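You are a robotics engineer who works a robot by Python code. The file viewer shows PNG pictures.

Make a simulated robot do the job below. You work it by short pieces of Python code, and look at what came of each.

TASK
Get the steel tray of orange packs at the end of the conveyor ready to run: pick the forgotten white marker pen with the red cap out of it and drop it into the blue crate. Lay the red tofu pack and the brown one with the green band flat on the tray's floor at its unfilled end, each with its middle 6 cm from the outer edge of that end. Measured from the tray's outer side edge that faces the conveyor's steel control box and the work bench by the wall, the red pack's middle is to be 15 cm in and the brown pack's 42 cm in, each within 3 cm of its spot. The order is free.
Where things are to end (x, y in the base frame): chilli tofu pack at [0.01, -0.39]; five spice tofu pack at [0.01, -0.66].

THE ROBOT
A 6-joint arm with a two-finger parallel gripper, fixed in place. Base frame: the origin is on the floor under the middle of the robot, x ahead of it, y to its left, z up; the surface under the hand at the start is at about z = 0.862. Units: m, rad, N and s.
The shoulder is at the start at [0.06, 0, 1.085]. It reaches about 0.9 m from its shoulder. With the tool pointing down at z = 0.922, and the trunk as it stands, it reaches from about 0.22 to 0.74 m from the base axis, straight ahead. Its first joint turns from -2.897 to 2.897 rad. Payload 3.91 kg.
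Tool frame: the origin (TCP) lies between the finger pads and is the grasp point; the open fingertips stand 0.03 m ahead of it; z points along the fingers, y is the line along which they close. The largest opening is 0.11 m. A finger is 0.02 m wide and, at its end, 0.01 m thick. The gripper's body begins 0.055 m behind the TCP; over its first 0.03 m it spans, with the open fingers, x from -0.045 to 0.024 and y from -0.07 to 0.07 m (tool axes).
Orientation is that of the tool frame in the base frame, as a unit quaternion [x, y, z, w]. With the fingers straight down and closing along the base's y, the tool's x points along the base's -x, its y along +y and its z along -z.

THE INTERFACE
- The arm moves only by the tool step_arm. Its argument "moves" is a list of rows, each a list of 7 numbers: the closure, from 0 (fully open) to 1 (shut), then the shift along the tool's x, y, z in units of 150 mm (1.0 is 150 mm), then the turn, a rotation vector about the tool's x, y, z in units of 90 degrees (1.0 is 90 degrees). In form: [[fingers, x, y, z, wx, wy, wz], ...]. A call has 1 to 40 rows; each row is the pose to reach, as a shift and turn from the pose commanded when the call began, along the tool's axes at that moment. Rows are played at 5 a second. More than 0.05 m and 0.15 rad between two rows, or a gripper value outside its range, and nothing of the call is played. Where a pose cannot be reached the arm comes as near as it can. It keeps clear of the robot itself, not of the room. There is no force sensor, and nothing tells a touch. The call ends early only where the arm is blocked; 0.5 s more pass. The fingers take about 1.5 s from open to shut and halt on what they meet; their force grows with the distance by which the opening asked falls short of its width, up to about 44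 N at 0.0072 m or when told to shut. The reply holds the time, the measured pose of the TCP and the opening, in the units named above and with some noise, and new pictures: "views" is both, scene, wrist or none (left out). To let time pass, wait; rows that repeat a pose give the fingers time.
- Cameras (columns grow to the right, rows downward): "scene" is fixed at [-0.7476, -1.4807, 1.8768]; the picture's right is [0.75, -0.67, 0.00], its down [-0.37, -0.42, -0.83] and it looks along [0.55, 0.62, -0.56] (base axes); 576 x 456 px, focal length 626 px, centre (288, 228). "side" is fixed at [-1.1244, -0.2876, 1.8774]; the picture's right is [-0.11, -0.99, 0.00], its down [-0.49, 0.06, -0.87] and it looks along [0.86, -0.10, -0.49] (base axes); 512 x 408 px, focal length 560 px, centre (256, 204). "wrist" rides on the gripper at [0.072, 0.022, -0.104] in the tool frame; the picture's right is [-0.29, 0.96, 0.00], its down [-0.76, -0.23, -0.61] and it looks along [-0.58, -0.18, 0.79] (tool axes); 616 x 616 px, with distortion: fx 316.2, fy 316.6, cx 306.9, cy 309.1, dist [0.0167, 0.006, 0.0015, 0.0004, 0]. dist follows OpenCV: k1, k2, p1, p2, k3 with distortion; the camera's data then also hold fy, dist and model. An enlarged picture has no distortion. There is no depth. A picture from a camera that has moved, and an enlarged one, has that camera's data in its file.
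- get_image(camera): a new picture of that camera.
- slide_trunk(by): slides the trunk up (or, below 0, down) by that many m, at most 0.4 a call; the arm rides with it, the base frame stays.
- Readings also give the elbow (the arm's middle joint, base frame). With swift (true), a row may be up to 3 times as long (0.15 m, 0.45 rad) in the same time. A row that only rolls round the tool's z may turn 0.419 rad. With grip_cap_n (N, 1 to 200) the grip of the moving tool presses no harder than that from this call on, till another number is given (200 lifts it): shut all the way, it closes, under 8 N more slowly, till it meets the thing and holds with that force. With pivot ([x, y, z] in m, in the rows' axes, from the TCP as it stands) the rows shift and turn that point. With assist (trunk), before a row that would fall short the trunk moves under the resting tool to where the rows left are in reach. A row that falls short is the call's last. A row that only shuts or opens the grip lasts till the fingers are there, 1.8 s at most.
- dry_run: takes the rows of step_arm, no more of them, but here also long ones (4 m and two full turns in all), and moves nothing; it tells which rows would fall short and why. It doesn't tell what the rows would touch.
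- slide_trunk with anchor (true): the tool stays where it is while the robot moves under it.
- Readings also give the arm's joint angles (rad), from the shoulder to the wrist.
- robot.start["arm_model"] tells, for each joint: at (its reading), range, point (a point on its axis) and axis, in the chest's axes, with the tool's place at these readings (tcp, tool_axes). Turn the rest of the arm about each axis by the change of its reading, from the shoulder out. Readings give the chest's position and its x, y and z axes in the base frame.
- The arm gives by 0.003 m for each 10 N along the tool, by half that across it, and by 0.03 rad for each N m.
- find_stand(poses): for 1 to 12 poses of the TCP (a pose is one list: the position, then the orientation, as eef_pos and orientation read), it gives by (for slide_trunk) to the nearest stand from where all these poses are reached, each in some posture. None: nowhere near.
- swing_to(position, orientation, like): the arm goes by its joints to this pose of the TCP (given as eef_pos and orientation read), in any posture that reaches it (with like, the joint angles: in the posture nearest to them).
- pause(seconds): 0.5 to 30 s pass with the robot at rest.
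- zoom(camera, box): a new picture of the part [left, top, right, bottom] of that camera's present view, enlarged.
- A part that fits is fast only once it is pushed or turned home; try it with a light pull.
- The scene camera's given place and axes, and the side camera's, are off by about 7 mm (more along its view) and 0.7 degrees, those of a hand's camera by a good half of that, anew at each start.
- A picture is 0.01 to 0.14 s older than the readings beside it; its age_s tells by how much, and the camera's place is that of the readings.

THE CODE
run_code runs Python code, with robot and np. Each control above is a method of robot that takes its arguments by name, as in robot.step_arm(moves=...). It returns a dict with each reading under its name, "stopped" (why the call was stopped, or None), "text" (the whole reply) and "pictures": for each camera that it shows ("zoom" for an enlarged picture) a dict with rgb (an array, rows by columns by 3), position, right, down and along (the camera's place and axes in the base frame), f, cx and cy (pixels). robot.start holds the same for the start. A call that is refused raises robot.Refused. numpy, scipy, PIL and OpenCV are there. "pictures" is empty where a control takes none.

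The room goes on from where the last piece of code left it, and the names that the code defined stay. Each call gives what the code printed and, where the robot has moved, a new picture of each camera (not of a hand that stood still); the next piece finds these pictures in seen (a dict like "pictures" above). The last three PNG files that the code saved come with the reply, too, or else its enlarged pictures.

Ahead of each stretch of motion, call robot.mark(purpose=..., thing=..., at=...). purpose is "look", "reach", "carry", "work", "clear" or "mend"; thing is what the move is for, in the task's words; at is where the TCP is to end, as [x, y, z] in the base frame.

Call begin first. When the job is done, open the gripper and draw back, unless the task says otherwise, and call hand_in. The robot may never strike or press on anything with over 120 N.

Request:
begin()

```text
The code runs in /workdir/runs/start0.
clock: 0.0
eef_pos: [0.2405, -0.2876, 1.2233]
orientation: [-0.001, 1.0, 0.0, 0.001]
gripper_width: 0.1099
joint angles: [1.011, 0.091, 0.0, 1.457, 0.0, 1.593, -1.009]
elbow: [0.0638, -0.0039, 1.4489]
trunk travel left (down, up): [-0.525, 0.065]
chest position: [0.0001, 0.0004, 1.0849]
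chest axes: [[1.0, -0.0004, 0.0], [0.0004, 1.0, 0.0], [0.0, 0.0, 1.0]]
at 0 s; pictures: scene, wrist, side
```

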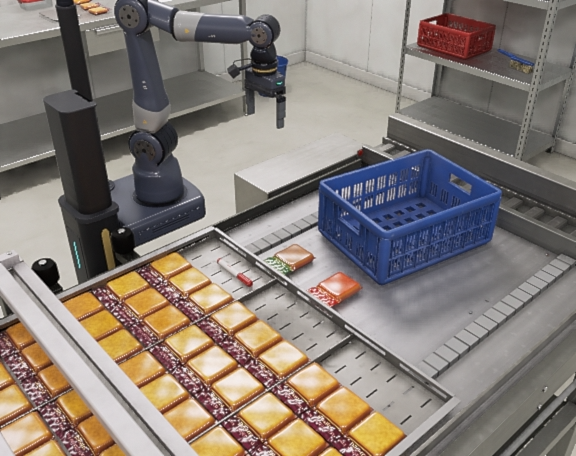

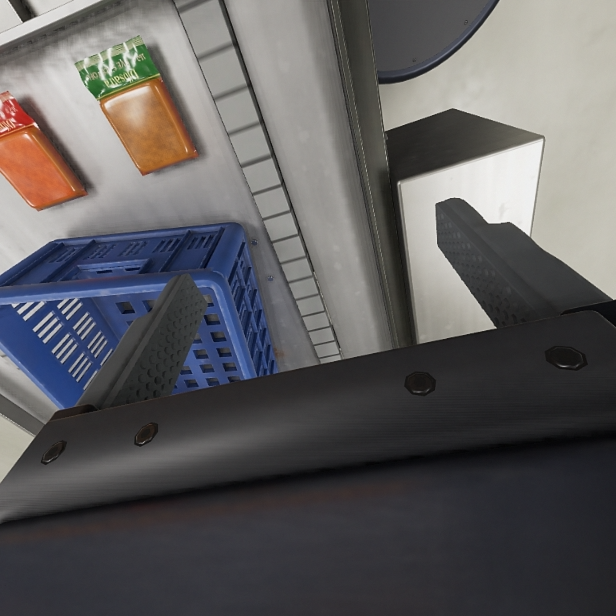

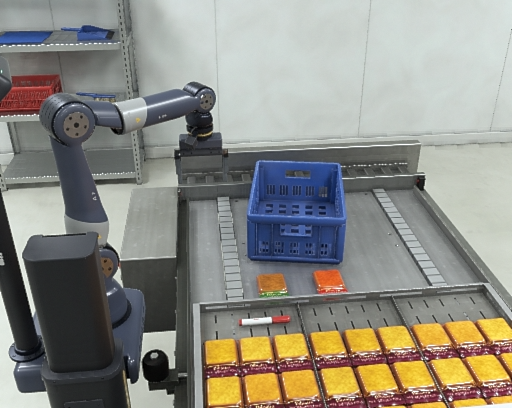

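```python
import numpy as np, cv2
from PIL import Image
print(robot.start.keys())
for k,v in robot.start.items():
    if k!='pictures': print(k, v)
for c,p in robot.start['pictures'].items():
    print(c,{k:(v if k!='rgb' else v.shape) for k,v in p.items()})
z1=robot.zoom(camera='scene',box=[190,210,380,340])
z2=robot.zoom(camera='side',box=[180,250,380,360])
for z in (z1,z2):
    print({k:(v if k!='rgb' else v.shape) for k,v in z['pictures']['zoom'].items()})
```

```text
dict_keys(['stopped', 'text', 'clock', 'eef_pos', 'orientation', 'gripper_width', 'joint angles', 'elbow', 'trunk travel left (down, up)', 'chest position', 'chest axes', 'pictures', 'arm_model'])
stopped None
text clock: 0.0
eef_pos: [0.2405, -0.2876, 1.2233]
orientation: [-0.001, 1.0, 0.0, 0.001]
gripper_width: 0.1099
joint angles: [1.011, 0.091, 0.0, 1.457, 0.0, 1.593, -1.009]
elbow: [0.0638, -0.0039, 1.4489]
trunk travel left (down, up): [-0.525, 0.065]
chest position: [0.0001, 0.0004, 1.0849]
chest axes: [[1.0, -0.0004, 0.0], [0.0004, 1.0, 0.0], [0.0, 0.0, 1.0]]
clock 0.0
eef_pos [0.2405, -0.2876, 1.2233]
orientation [-0.001, 1.0, 0.0, 0.001]
gripper_width 0.1099
joint angles [1.011, 0.091, 0.0, 1.457, 0.0, 1.593, -1.009]
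elbow [0.0638, -0.0039, 1.4489]
trunk travel left (down, up) [-0.525, 0.065]
chest position [0.0001, 0.0004, 1.0849]
chest axes [[1.0, -0.0004, 0.0], [0.0004, 1.0, 0.0], [0.0, 0.0, 1.0]]
arm_model {'at': [1.00985, 0.09041, 0.0, 1.45735, 0.0, 1.59383, -1.00932], 'range': [[-2.86234, 2.86234], [-1.46608, 2.05949], [0.0, 0.0], [0.03491, 2.6529], [-2.86234, 2.86234], [-2.00713, 2.00713], [-3.00197, 3.00197]], 'point': [[0.06, 0.0, -0.1655], [0.06, 0.0, 0.0002], [0.0653, -0.0083, 0.1089], [0.0616, -0.0025, 0.3654], [0.1191, -0.0941, 0.3379], [0.2407, -0.2875, 0.3432], [0.2407, -0.2875, 0.2732]], 'axis': [[0.0, 0.0, -1.0], [0.8468, 0.532, 0.0], [0.0, 0.0, 0.0], [0.8468, 0.532, 0.0], [0.5318, -0.8465, 0.0231], [0.8468, 0.532, 0.0], [0.0, -0.0001, -1.0]], 'slides': [False, False, False, False, False, False, False], 'tcp': [0.2407, -0.2875, 0.1382], 'tool_axes': [[-1.0, 0.0005, 0.0], [0.0005, 1.0, -0.0001], [0.0, -0.0001, -1.0]]}
scene {'position': array([-0.7476, -1.4807,  1.8768]), 'right': array([ 0.7464, -0.6655,  0.    ]), 'down': array([-0.3726, -0.418 , -0.8285]), 'along': array([ 0.5514,  0.6184, -0.5599]), 'f': 626.4, 'cx': 288.0, 'cy': 228.0, 'age_s': 0.098, 'rgb': (456, 576, 3)}
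wrist {'position': array([ 0.1679, -0.2674,  1.3263]), 'right': array([2.904e-01, 9.569e-01, 4.000e-04]), 'down': array([ 0.7597, -0.2309,  0.6079]), 'along': array([ 0.5819, -0.1762, -0.794 ]), 'f': 316.2, 'cx': 306.9, 'cy': 309.1, 'fy': 316.6, 'dist': array([0.0167, 0.006 , 0.0015, 0.0004, 0.    ]), 'model': 'radial', 'age_s': 0.028, 'rgb': (616, 616, 3)}
side {'position': array([-1.1244, -0.2876,  1.8774]), 'right': array([-0.1121, -0.9937,  0.    ]), 'down': array([-0.4892,  0.0552, -0.8704]), 'along': array([ 0.865 , -0.0976, -0.4923]), 'f': 560.5, 'cx': 256.0, 'cy': 204.0, 'age_s': 0.107, 'rgb': (408, 512, 3)}
{'position': array([-0.7476, -1.4807,  1.8768]), 'right': array([ 0.7464, -0.6655,  0.    ]), 'down': array([-0.3726, -0.418 , -0.8285]), 'along': array([ 0.5514,  0.6184, -0.5599]), 'f': 1899.1, 'cx': 297.1, 'cy': 85.5, 'age_s': 0.098, 'rgb': (456, 576, 3)}
{'position': array([-1.1244, -0.2876,  1.8774]), 'right': array([-0.1121, -0.9937,  0.    ]), 'down': array([-0.4892,  0.0552, -0.8704]), 'along': array([ 0.865 , -0.0976, -0.4923]), 'f': 1434.8, 'cx': 194.6, 'cy': -54.6, 'age_s': 0.107, 'rgb': (408, 512, 3)}
at 0 s; pictures: 002_zoom.png, 003_zoom.png
```

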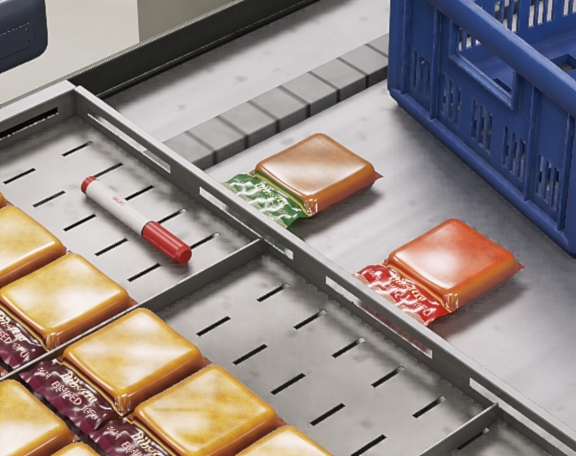

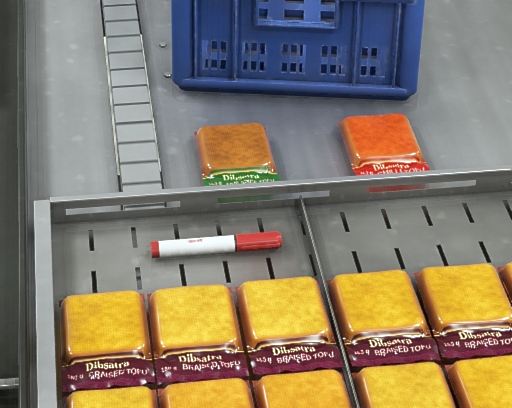

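```python
Z={}
def zm(name,cam,box,scale=1):
    z=robot.zoom(camera=cam,box=box)['pictures']['zoom']
    Z[name]=z
    im=Image.fromarray(z['rgb'])
    if scale!=1: im=im.resize((im.width*scale,im.height*scale),Image.LANCZOS)
    im.save(name+'.png')
    return z
zm('a','scene',[205,220,301,296],2)
zm('b','side',[185,265,305,345],2)
zm('c','wrist',[0,0,260,260],1)
```

```text
at 0 s; pictures: a.png, b.png, c.png
```

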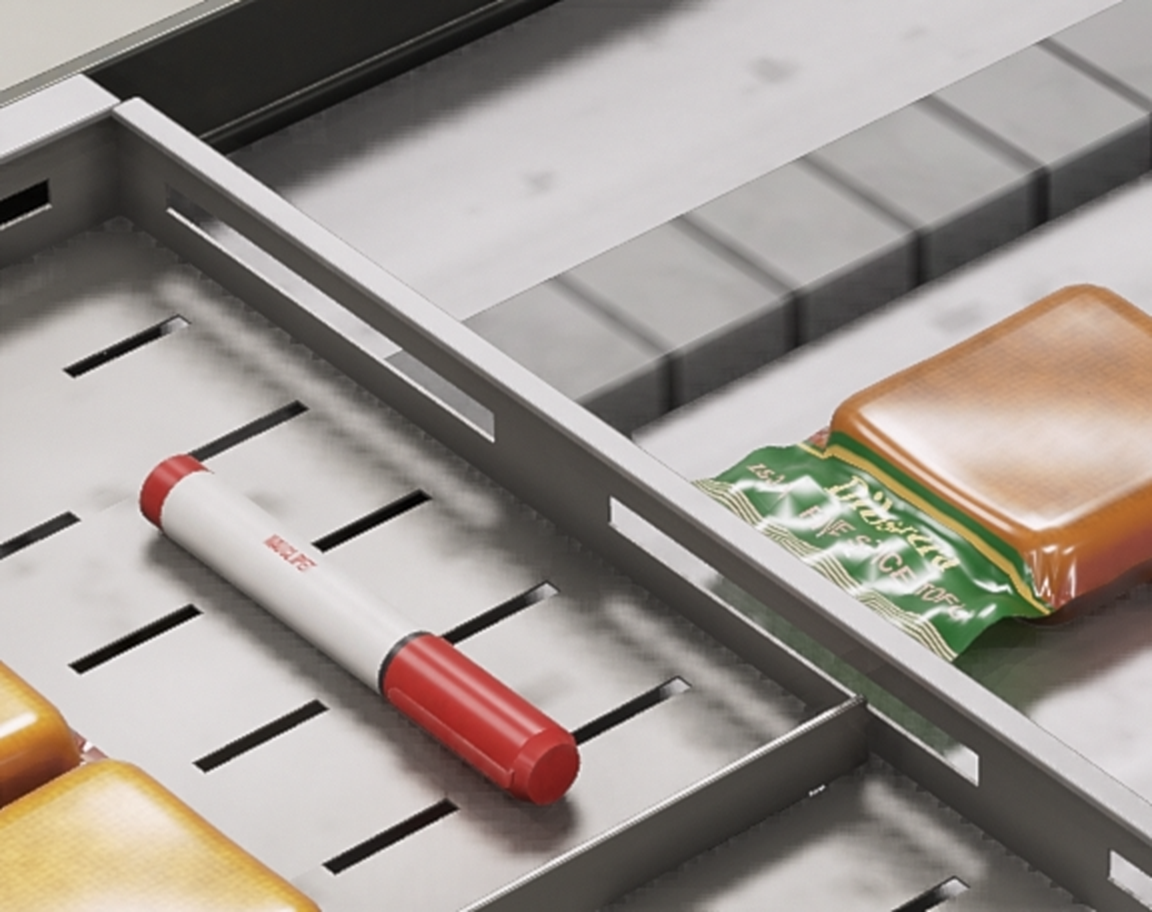

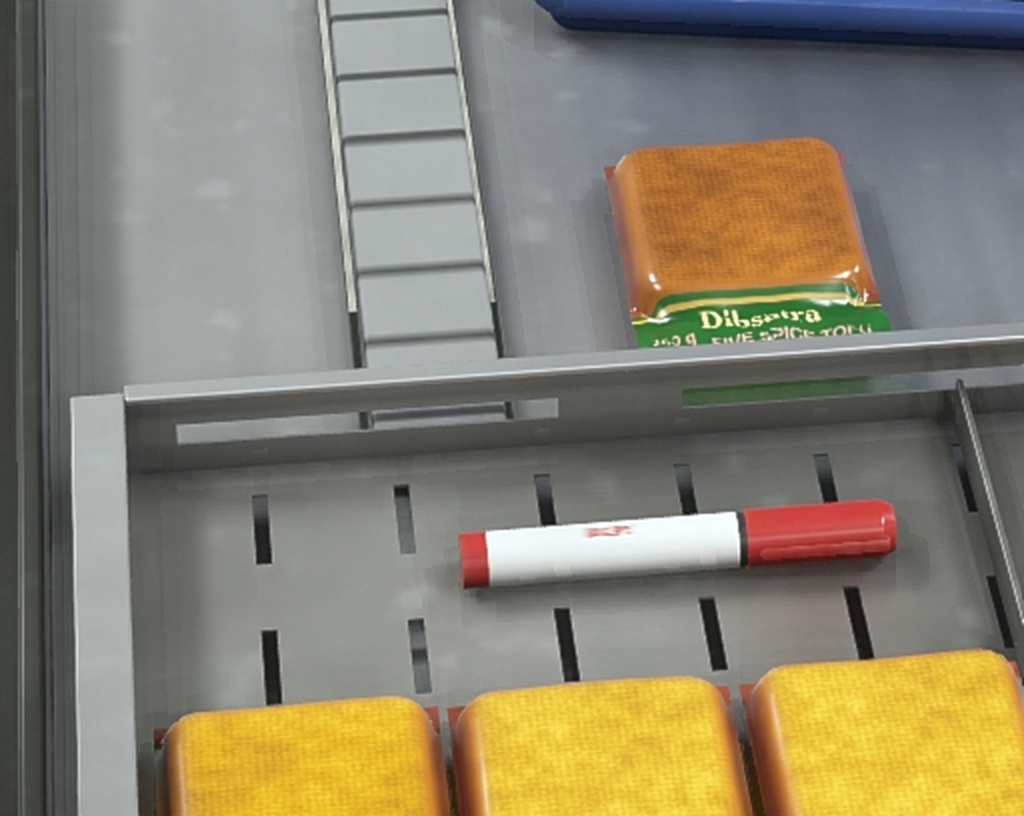

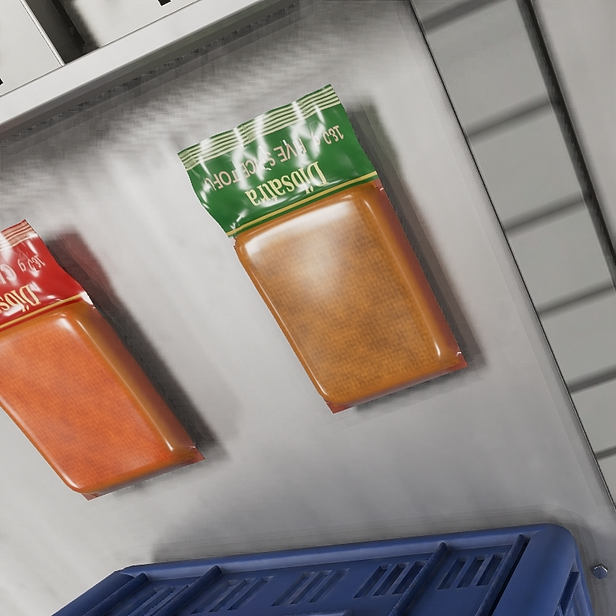

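```python
def ray(p,u,v,scale=1):
    u=(u+0.5)/scale-0.5 if False else u/scale; v=v/scale
    if 'dist' in p and p.get('dist') is not None and np.any(p['dist']):
        K=np.array([[p['f'],0,p['cx']],[0,p.get('fy',p['f']),p['cy']],[0,0,1]])
        x,y=cv2.undistortPoints(np.array([[[u,v]]],float),K,np.array(p['dist']))[0,0]
    else:
        x=(u-p['cx'])/p['f']; y=(v-p['cy'])/p.get('fy',p['f'])
    d=np.array(p['along'])+x*np.array(p['right'])+y*np.array(p['down'])
    return np.array(p['position']),d/np.linalg.norm(d)
def onz(r,z):
    o,d=r; return o+d*(z-o[2])/d[2]
def tri(*rs):
    A=np.zeros((3,3));b=np.zeros(3)
    for o,d in rs:
        M=np.eye(3)-np.outer(d,d);A+=M;b+=M@o
    x=np.linalg.solve(A,b)
    return x.round(4),[round(float(np.linalg.norm(np.cross(x-o,d))),4) for o,d in rs]
def proj(p,X):
    d=np.array(X)-p['position']
    x=d@p['right']/(d@p['along']);y=d@p['down']/(d@p['along'])
    if 'dist' in p and p.get('dist') is not None and np.any(p['dist']):
        k1,k2,p1,p2,k3=p['dist'];r2=x*x+y*y;s=1+k1*r2+k2*r2*r2
        x,y=x*s+2*p1*x*y+p2*(r2+2*x*x),y*s+p1*(r2+2*y*y)+2*p2*x*y
    return np.array([p['cx']+p['f']*x,p['cy']+p.get('fy',p['f'])*y])
A=lambda u,v:ray(Z['a'],u,v,2);B=lambda u,v:ray(Z['b'],u,v,2);C=lambda u,v:ray(Z['c'],u,v)
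print({k:(v if k!='rgb' else v.shape) for k,v in Z['c'].items()})
print('tray corner top inner',tri(A(118,105),B(126,396)))
print('tray floor corner',tri(A(122,218),B(132,472)))
print('divider top',tri(A(862,698),B(960,381)))
print('marker cap end',tri(A(550,768),B(893,526)))
print('marker tail',tri(A(165,487),B(462,560)))
print('marker ring',tri(A(410,662),B(742,538)))
print('slot1 far end',tri(A(182,319),B(261,495)))
print('slot1 near end',tri(A(70,373),B(264,563)))
print('slot5 far end',tri(A(683,681),B(822,455)))
print('brown band corner -y', tri(A(1050,610),B(880,305),C(230,236)))
print('brown band corner +y', tri(A(812,443),B(635,322),C(377,174)))
print('brown far corners', tri(B(606,168),C(467,366)),tri(B(842,156),C(333,412)))
print('brown band end', tri(A(955,660),C(178,153)),tri(A(692,483),C(331,85)))
zm('d','scene',[270,235,366,311],2)
zm('e','side',[280,260,400,340],2)
zm('f','scene',[340,330,490,450],2)
```

```text
{'position': array([ 0.1679, -0.2674,  1.3263]), 'right': array([2.904e-01, 9.569e-01, 4.000e-04]), 'down': array([ 0.7597, -0.2309,  0.6079]), 'along': array([ 0.5819, -0.1762, -0.794 ]), 'f': 763.5, 'cx': 727.3, 'cy': 733.0, 'age_s': 0.028, 'rgb': (616, 616, 3)}
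tray corner top inner (array([ 0.0606, -0.2702,  0.903 ]), [0.0024, 0.0024])
tray floor corner (array([ 0.0592, -0.2707,  0.8727]), [0.003, 0.003])
divider top (array([ 0.058 , -0.5359,  0.8873]), [0.002, 0.002])
marker cap end (array([-0.0012, -0.5045,  0.8813]), [0.0019, 0.0019])
marker tail (array([-0.0017, -0.3705,  0.8804]), [0.0026, 0.0026])
marker ring (array([-0.0014, -0.4572,  0.8814]), [0.0018, 0.0018])
slot1 far end (array([ 0.0465, -0.3108,  0.8707]), [0.0026, 0.0026])
slot1 near end (array([ 0.0154, -0.3102,  0.8702]), [0.0025, 0.0025])
slot5 far end (array([ 0.0468, -0.4899,  0.8705]), [0.002, 0.002])
brown band corner -y (array([ 0.1274, -0.5201,  0.8647]), [0.0023, 0.0022, 0.0013])
brown band corner +y (array([ 0.1281, -0.4368,  0.8636]), [0.0014, 0.0032, 0.0027])
brown far corners (array([ 0.2187, -0.4372,  0.8616]), [0.0022, 0.0022]) (array([ 0.218 , -0.5222,  0.861 ]), [0.0007, 0.0007])
brown band end (array([ 0.0944, -0.5207,  0.8665]), [0.0016, 0.0016]) (array([ 0.0934, -0.4349,  0.8669]), [0.0005, 0.0005])
at 0 s; pictures: d.png, e.png, f.png
```

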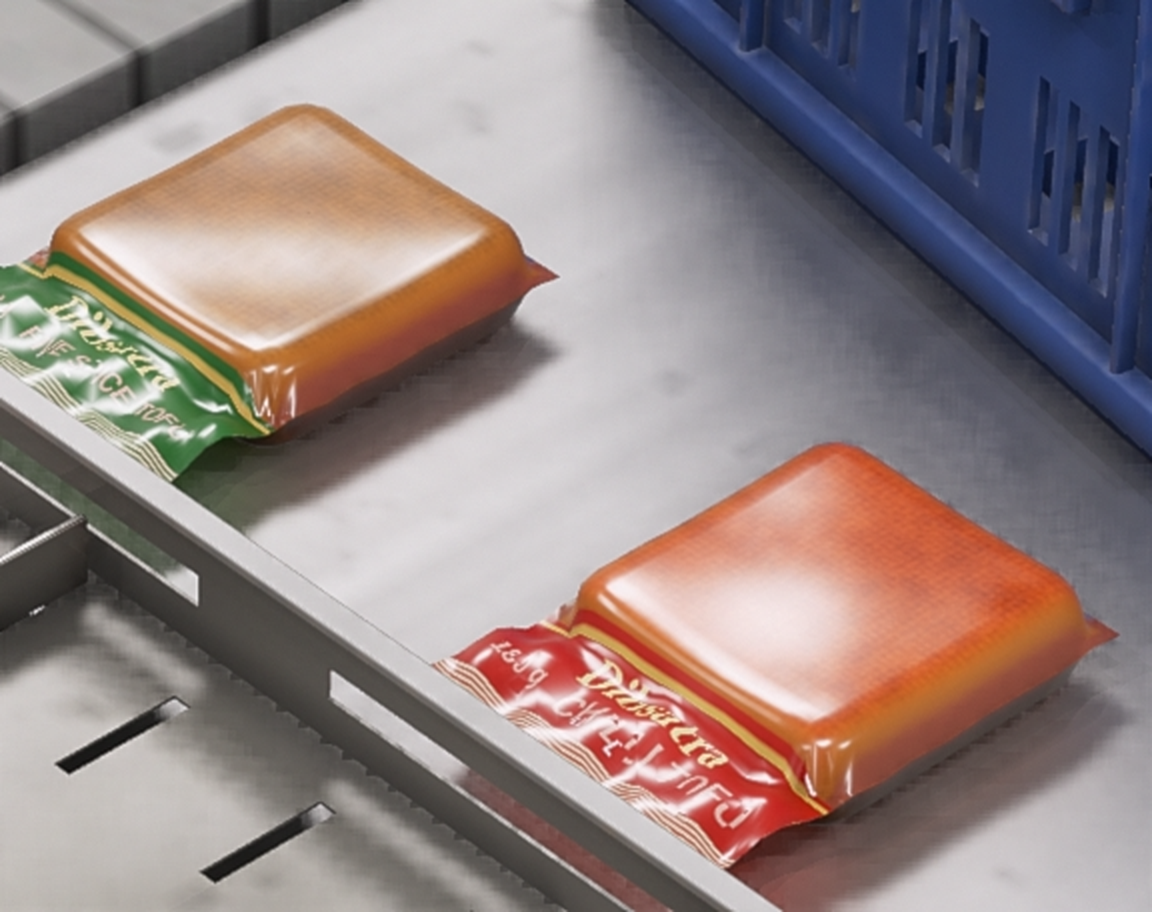

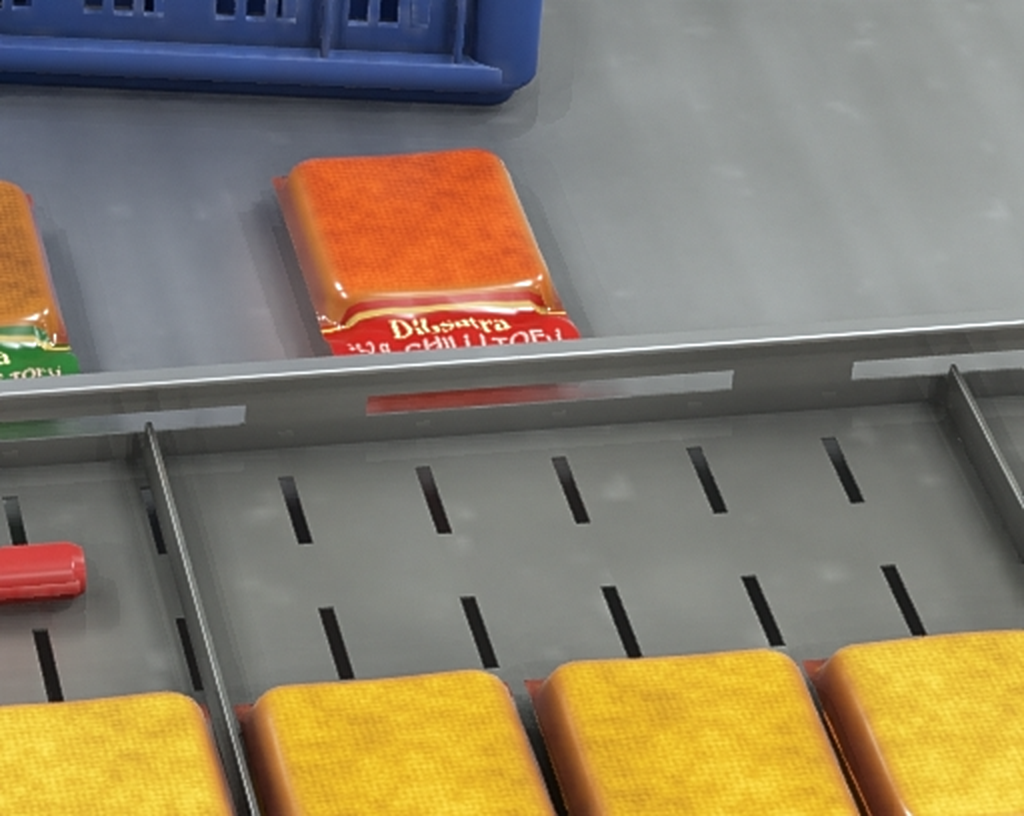

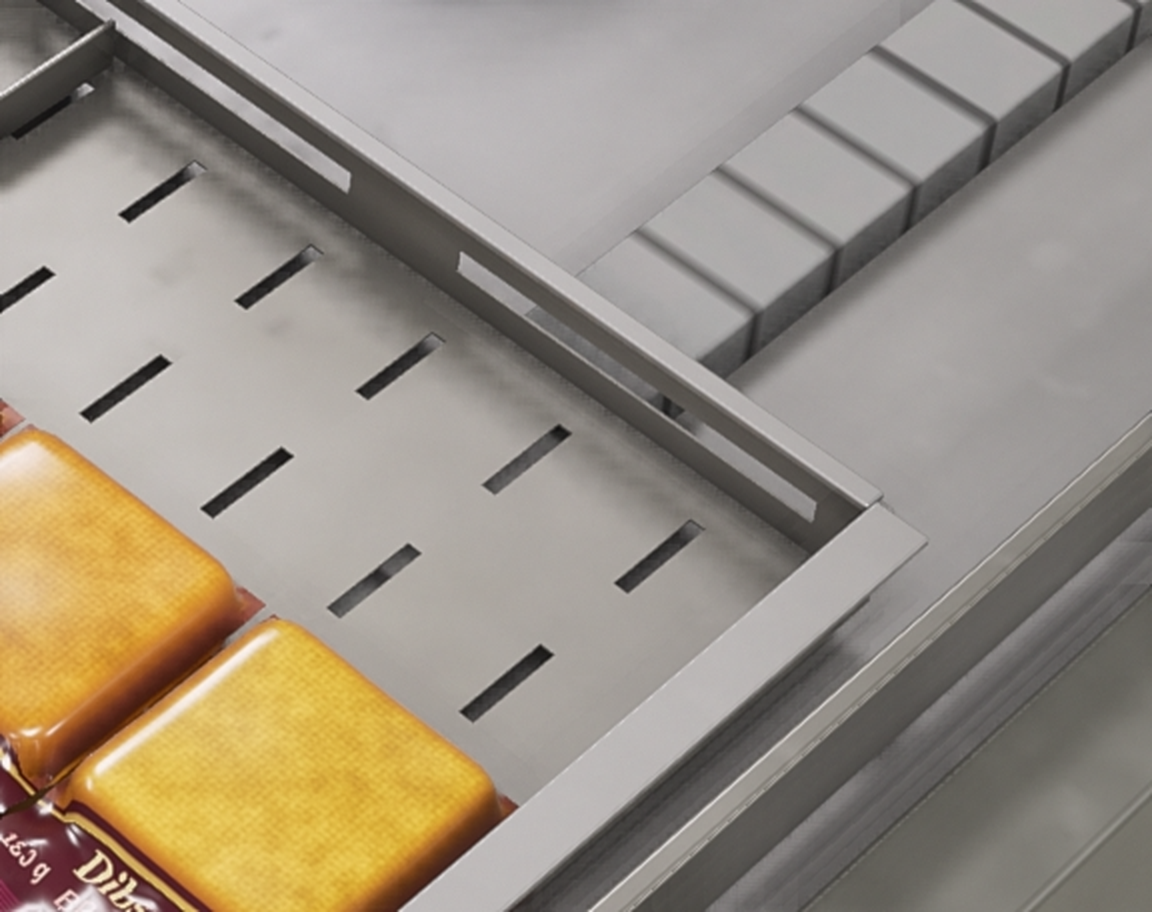

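```python
D=lambda u,v:ray(Z['d'],u,v,2);E=lambda u,v:ray(Z['e'],u,v,2);F=lambda u,v:ray(Z['f'],u,v,2)
print('brown far -y corner',tri(D(558,277),B(842,156),C(333,412)))
print('red far -y corner',tri(D(1118,635),C(88,499)))
print('red far +y corner',tri(E(274,179),C(204,459)))
print('red band corner -y',tri(D(828,812),E(566,314)))
print('red band corner +y',tri(D(545,622),E(322,333),C(83,295)))
print('red band end +y',tri(D(434,664),C(26,220)))
print('red band end -y',onz(D(728,868),0.866))
print('divider 2 top',tri(F(110,22),E(953,367)))
for nm,r in [('or1 +y',B(155,732)),('or1 -y',B(437,708)),('or2 +y',B(449,708)),('or3 +y',B(741,685)),('or4',E(238,706)),('or5',E(527,681)),('or6',E(806,661)),('F',F(265,604))]:
    print(nm,onz(r,0.884).round(4))
print('tray outer corner',onz(B(72,397),0.903),onz(A(80,74),0.903))
print('tray end outer',onz(B(126,386),0.903),onz(A(137,98),0.903), onz(F(884,496),0.903),onz(F(928,543),0.903))
zm('g','scene',[300,135,520,300],2)
zm('h','side',[225,145,375,275],2)
zm('i','scene',[170,240,290,335],2)
```

```text
brown far -y corner (array([ 0.2154, -0.5207,  0.8625]), [0.003, 0.0018, 0.0022])
red far -y corner (array([ 0.2149, -0.6914,  0.8648]), [0.0033, 0.0033])
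red far +y corner (array([ 0.2182, -0.6098,  0.8629]), [0.0004, 0.0004])
red band corner -y (array([ 0.1244, -0.6911,  0.867 ]), [0.0012, 0.0012])
red band corner +y (array([ 0.1263, -0.6082,  0.8656]), [0.0027, 0.001, 0.0025])
red band end +y (array([ 0.0931, -0.6077,  0.8706]), [0.0011, 0.0011])
red band end -y [ 0.09629718 -0.68989123  0.866     ]
divider 2 top (array([ 0.0579, -0.8016,  0.8871]), [0.0015, 0.0015])
or1 +y [-0.0662 -0.2739  0.884 ]
or1 -y [-0.0655 -0.3569  0.884 ]
or2 +y [-0.0659 -0.3605  0.884 ]
or3 +y [-0.066  -0.4474  0.884 ]
or4 [-0.0671 -0.54    0.884 ]
or5 [-0.0662 -0.6283  0.884 ]
or6 [-0.0671 -0.7142  0.884 ]
F [-0.0699 -0.977   0.884 ]
tray outer corner [ 0.06585298 -0.252781    0.903     ] [ 0.05861354 -0.25668072  0.903     ]
tray end outer [ 0.06933405 -0.26981027  0.903     ] [ 0.06257781 -0.27355483  0.903     ] [ 0.06463449 -1.0707815   0.903     ] [ 0.06019022 -1.0877089   0.903     ]
at 0 s; pictures: g.png, h.png, i.png
```

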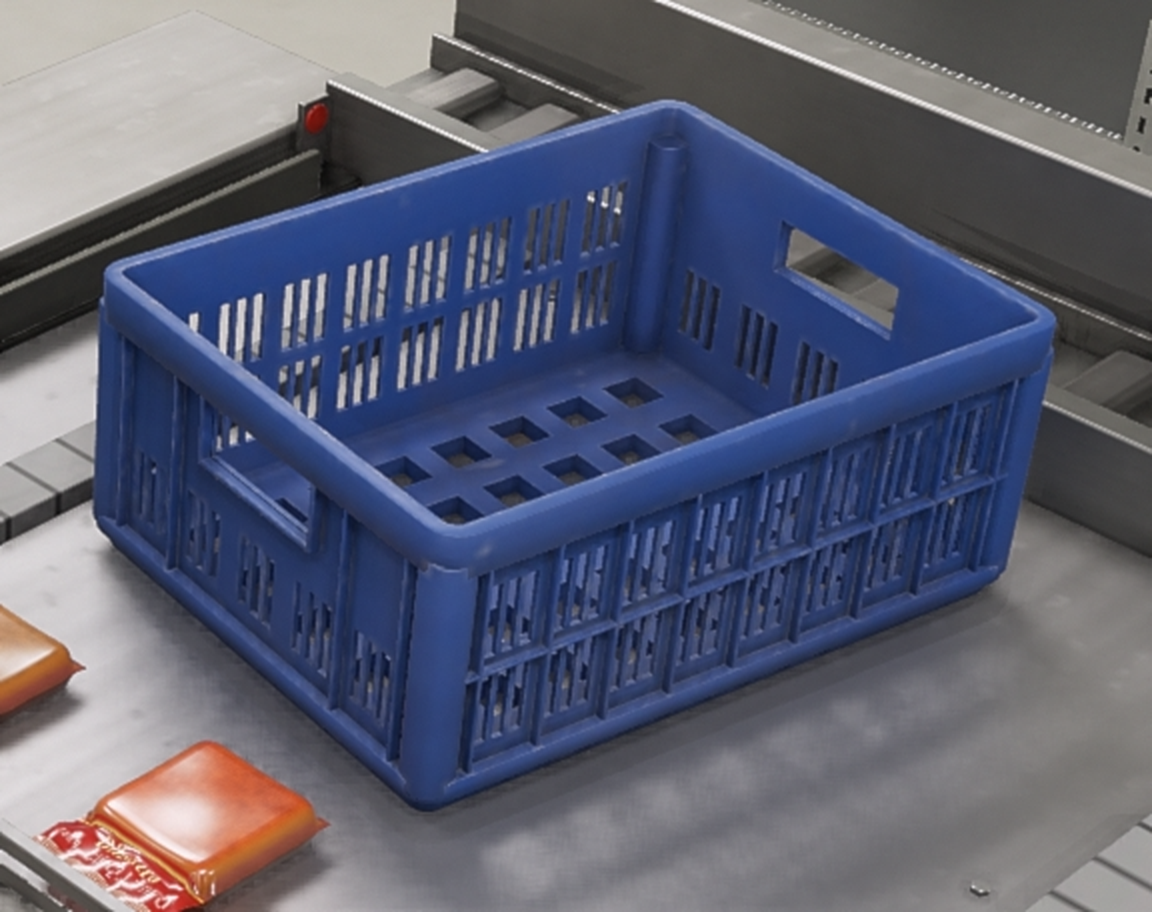

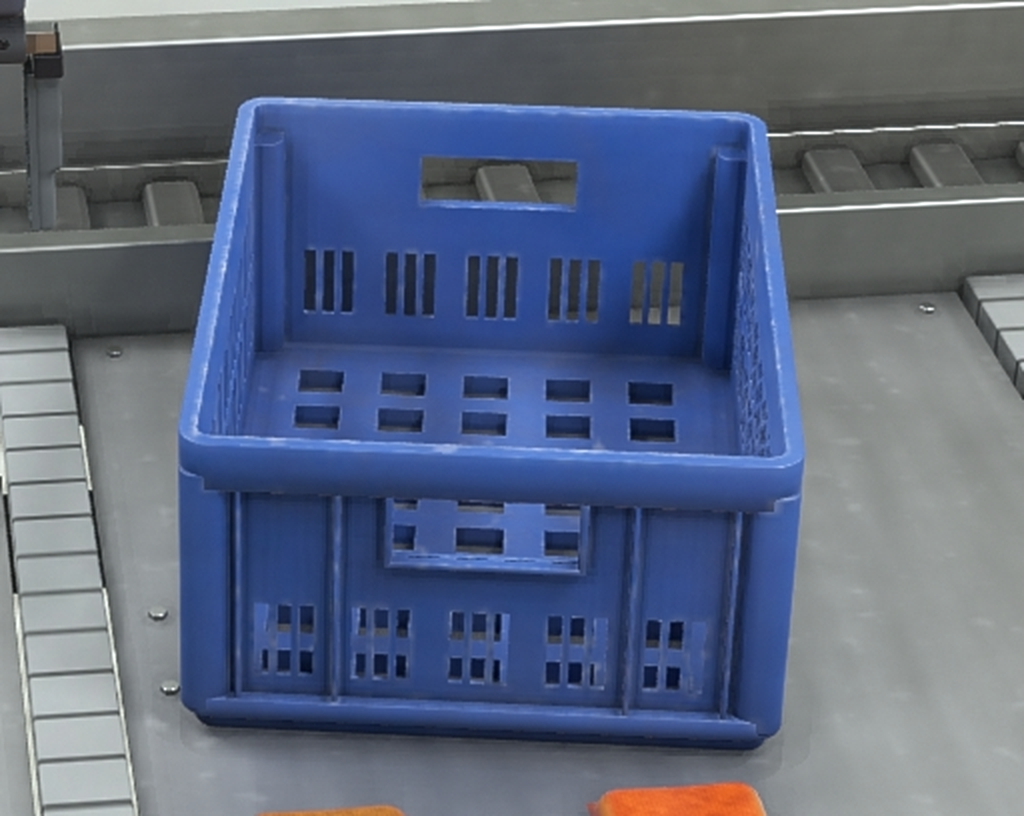

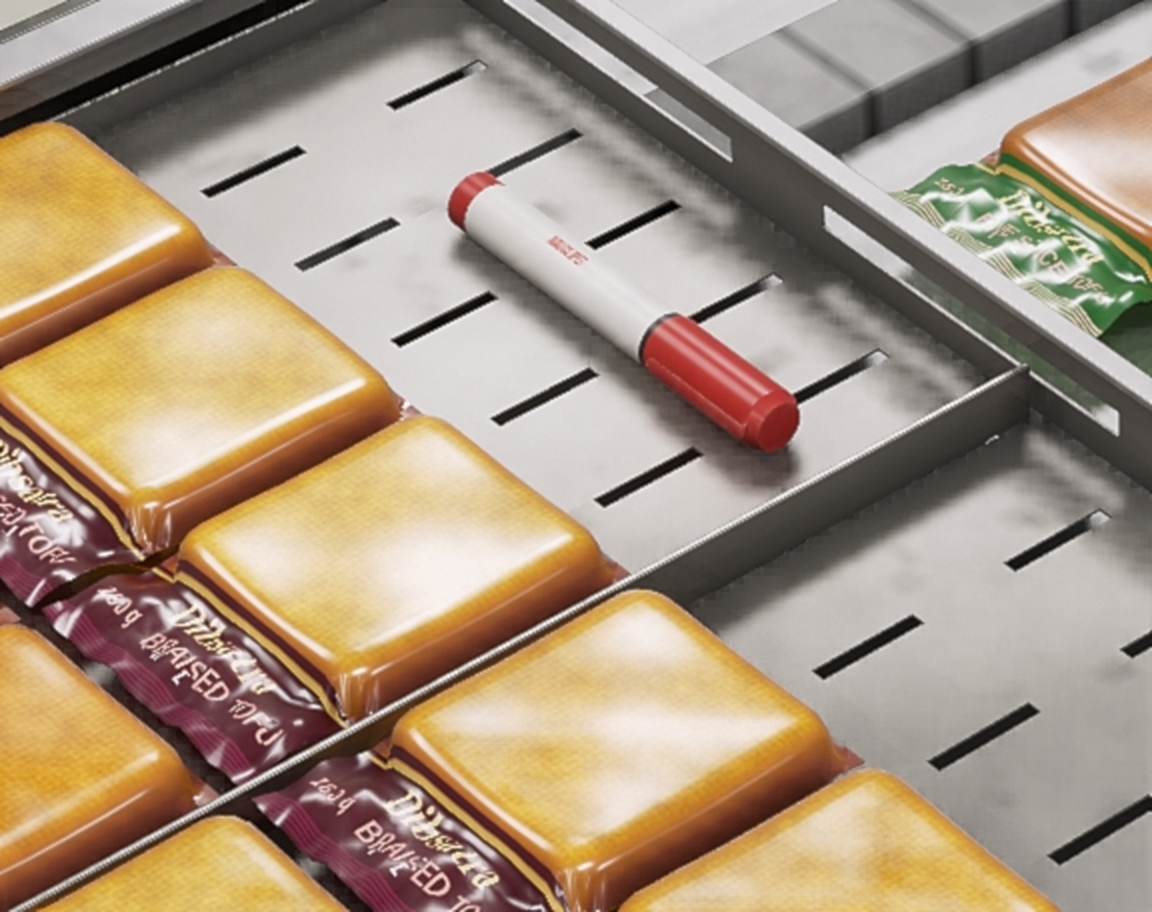

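```python
G=lambda u,v:ray(Z['g'],u,v,2);H=lambda u,v:ray(Z['h'],u,v,2);I=lambda u,v:ray(Z['i'],u,v,2)
print('crate near +y',tri(G(112,270),H(186,436)))
print('crate near -y',tri(G(455,532),H(797,462)))
print('crate far +y',tri(G(672,103),H(247,101)))
print('crate far -y',tri(G(1048,315),H(760,118)))
print('crate floor hole',tri(G(633,392),H(321,381)))
print('or5 corner',tri(I(863,762),E(527,681)))
print('or4',tri(I(628,572),B(1022,668)))
print('or1/2',tri(I(230,262),B(437,708)))
S=robot.start['pictures']
print('knob',tri(ray(S['scene'],122,238),ray(S['side'],155,362)))
from scipy.spatial.transform import Rotation as Rot
R0=Rot.from_quat([0,1,0,0])
def Ry(deg): return Rot.from_euler('z',deg,degrees=True)*R0
def pose(p,deg): return list(p)+list(Ry(deg).as_quat())
poses=[pose([0,-0.44,0.905],-90),pose([0.39,-0.54,1.10],-45),pose([0.39,-0.54,0.93],-45),pose([0.17,-0.65,0.885],0),pose([0.17,-0.48,0.885],0),pose([0,-0.68,0.905],-90),pose([0,-0.68,1.05],-90),pose([0,-0.41,0.905],-90)]
print(robot.find_stand(poses=poses)['text'])
zm('j','scene',[20,130,260,320],2)
zm('k','side',[0,200,260,408],2)
zm('l','side',[165,120,245,200],2)
```

```text
crate near +y (array([ 0.3156, -0.4265,  1.0213]), [0.0018, 0.0018])
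crate near -y (array([ 0.259 , -0.7098,  1.0236]), [0.0, 0.0])
crate far +y (array([ 0.6927, -0.4994,  1.0184]), [0.0015, 0.0015])
crate far -y (array([ 0.6309, -0.7833,  1.0243]), [0.001, 0.001])
crate floor hole (array([ 0.6392, -0.5368,  0.8622]), [0.0011, 0.0011])
or5 corner (array([-0.0729, -0.6268,  0.8884]), [0.0014, 0.0014])
or4 (array([-0.0711, -0.5313,  0.8856]), [0.0008, 0.0008])
or1/2 (array([-0.071 , -0.3572,  0.8858]), [0.0025, 0.0025])
knob (array([-0.1639, -0.1635,  0.9229]), [0.0046, 0.0046])
by: None
at 0 s; pictures: scene, wrist, side, j.png, k.png, l.png
```

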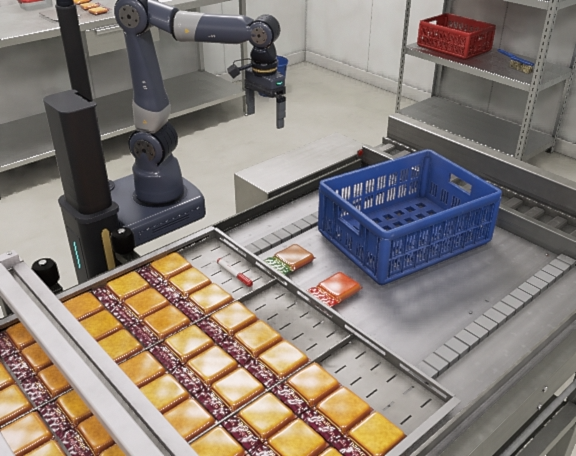

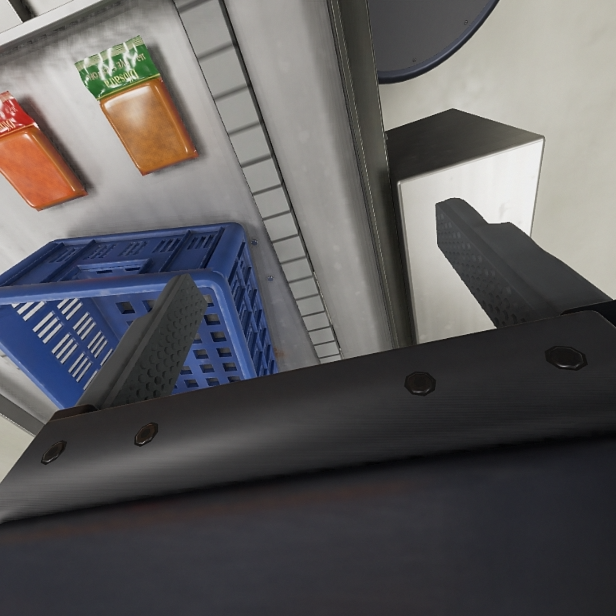

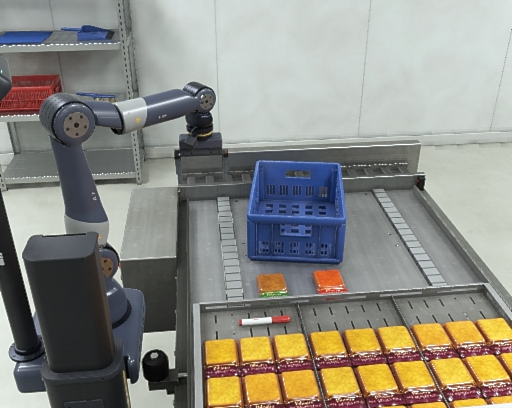

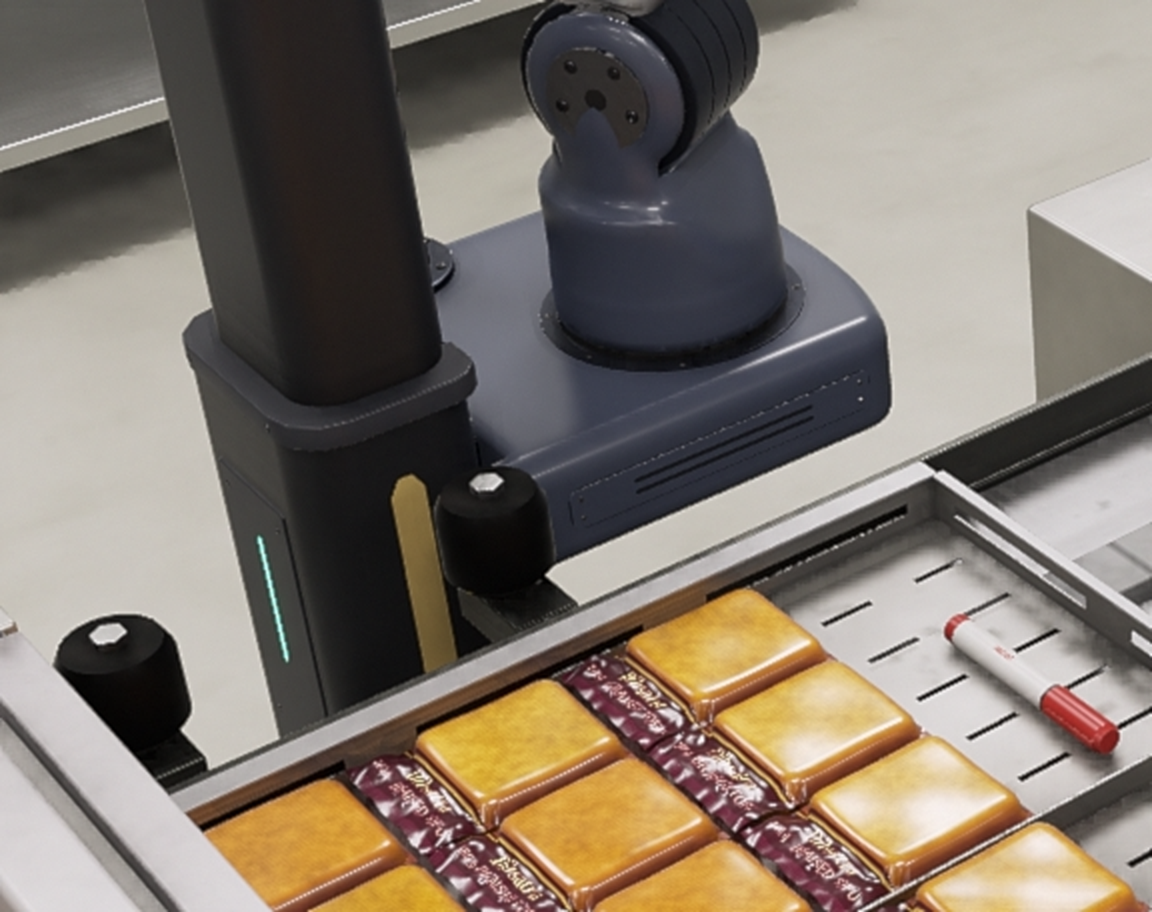

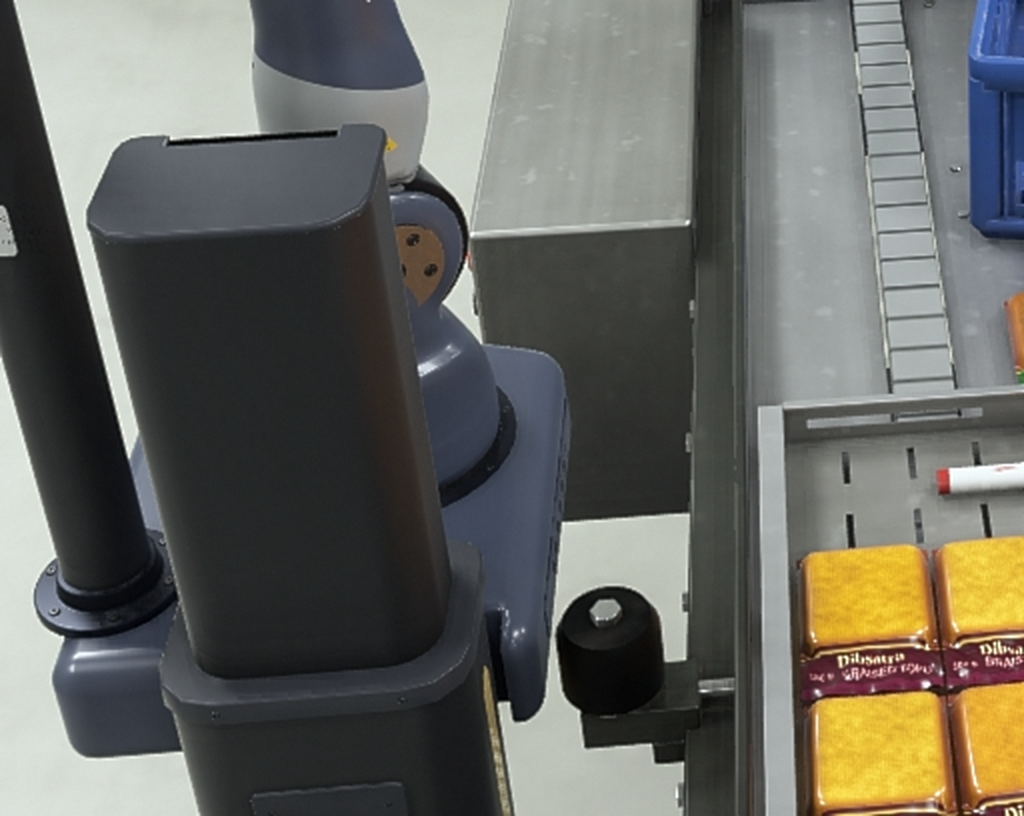

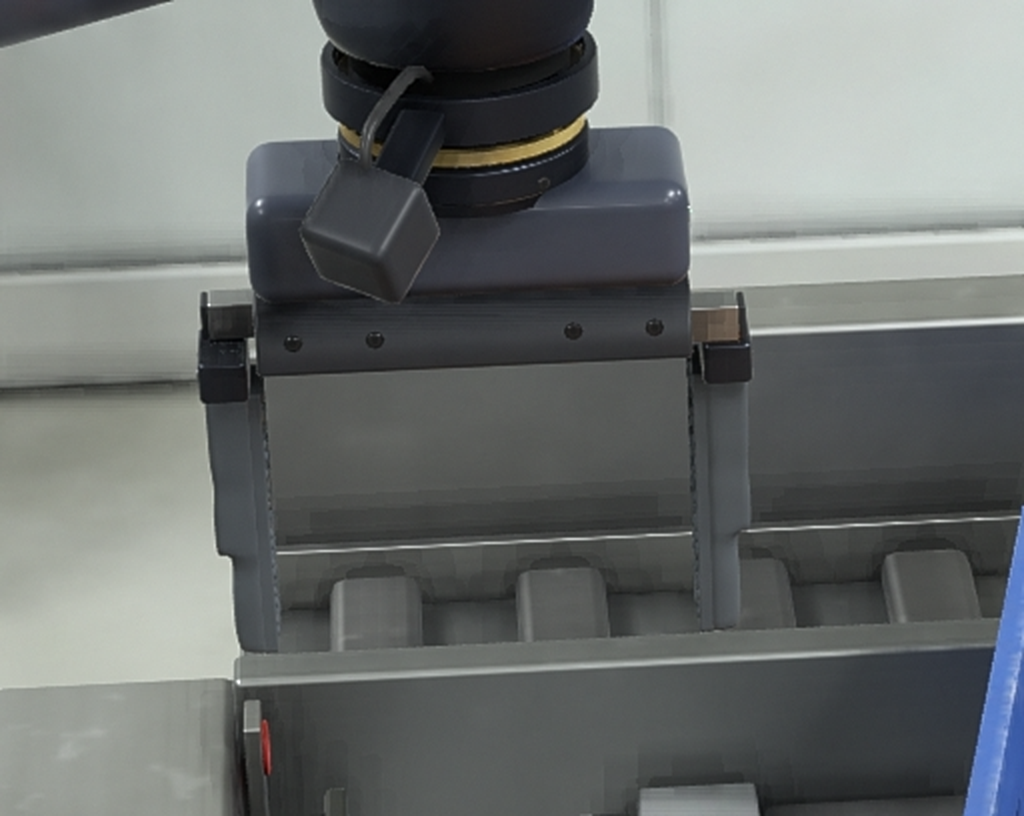

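```python
for p in poses:
    print(np.round(p[:3],3),robot.find_stand(poses=[p])['text'].splitlines()[0])
L=lambda u,v:ray(Z['l'],u,v,2)
zm('m','scene',[240,75,320,140],2)
for s in (1,-1):
    for dx in (-0.01,0.01):
        X=[0.2405+dx,-0.2876+s*0.055,1.1933]
        print(s,dx,proj(Z['l'],X)*2,proj(Z['m'],X)*2,proj(S['wrist'],X))
```

```text
[ 0.    -0.44   0.905] by: 0.0
[ 0.39 -0.54  1.1 ] by: None
[ 0.39 -0.54  0.93] by: 0.0
[ 0.17  -0.65   0.885] by: 0.0
[ 0.17  -0.48   0.885] by: 0.0
[ 0.    -0.68   0.905] by: None
[ 0.   -0.68  1.05] by: None
[ 0.    -0.41   0.905] by: 0.0
1 -0.01 [246.79741639 612.13219462] [166.41960864 487.04140151] [427.02353045 212.57575307]
1 0.01 [247.30372875 578.13319722] [246.75385681 459.35991998] [429.95762829 252.93387753]
-1 -0.01 [665.08149098 590.94069772] [540.33609828 666.16610726] [197.10818248 276.62744979]
-1 0.01 [660.8590805  557.41943803] [621.48967011 636.12741274] [215.82671274 307.74204668]
at 0 s; pictures: scene, wrist, side, m.png
```

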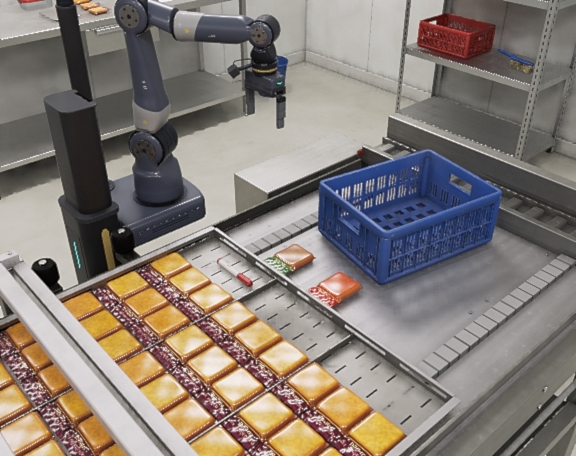

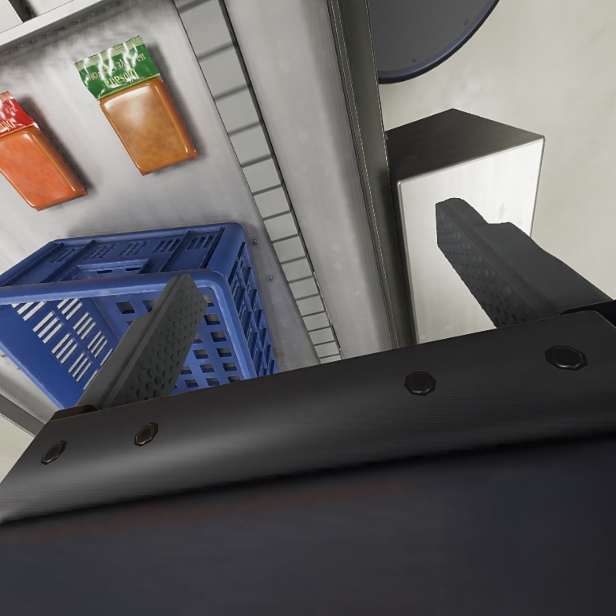

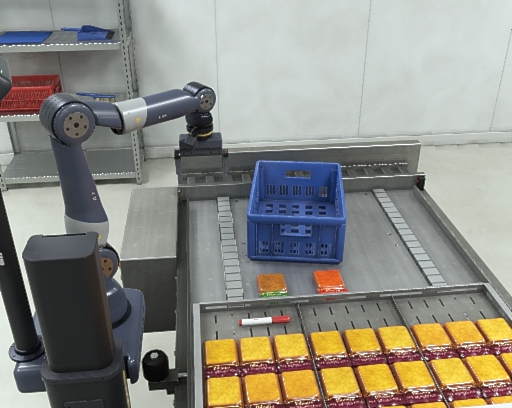

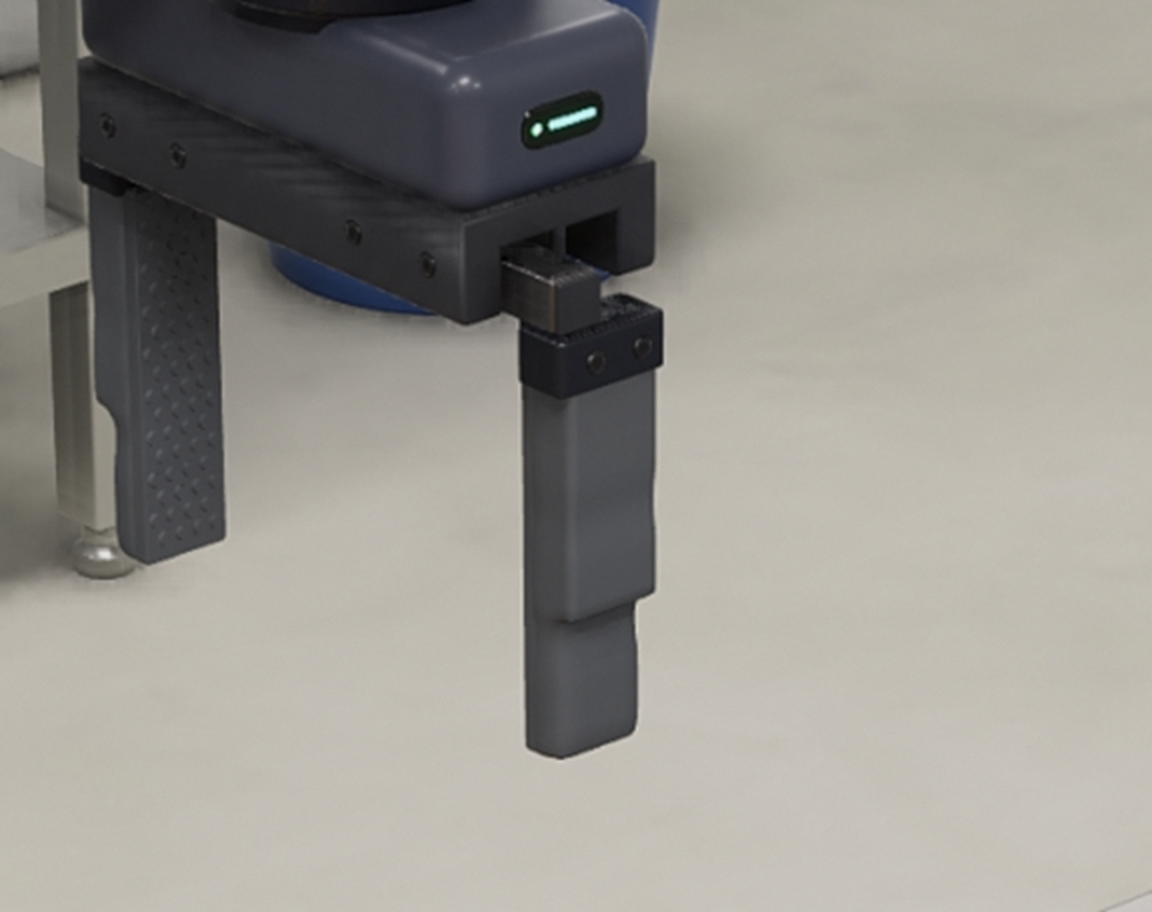

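```python
zm('n','wrist',[400,170,520,290],1)
zm('o','wrist',[130,240,250,360],1)
zm('p','wrist',[200,100,600,420],2)
for y in (-0.65,-0.66,-0.665,-0.67,-0.675):
    print(y,[robot.find_stand(poses=[pose([0,y,z],-90)])['text'].splitlines()[0] for z in (0.91,0.95,0.98)])
```

```text
-0.65 ['by: 0.0', 'by: 0.0', 'by: 0.0']
-0.66 ['by: 0.0', 'by: None', 'by: None']
-0.665 ['by: None', 'by: None', 'by: None']
-0.67 ['by: None', 'by: None', 'by: None']
-0.675 ['by: None', 'by: None', 'by: None']
at 0 s; pictures: scene, wrist, side, n.png, o.png, p.png
```

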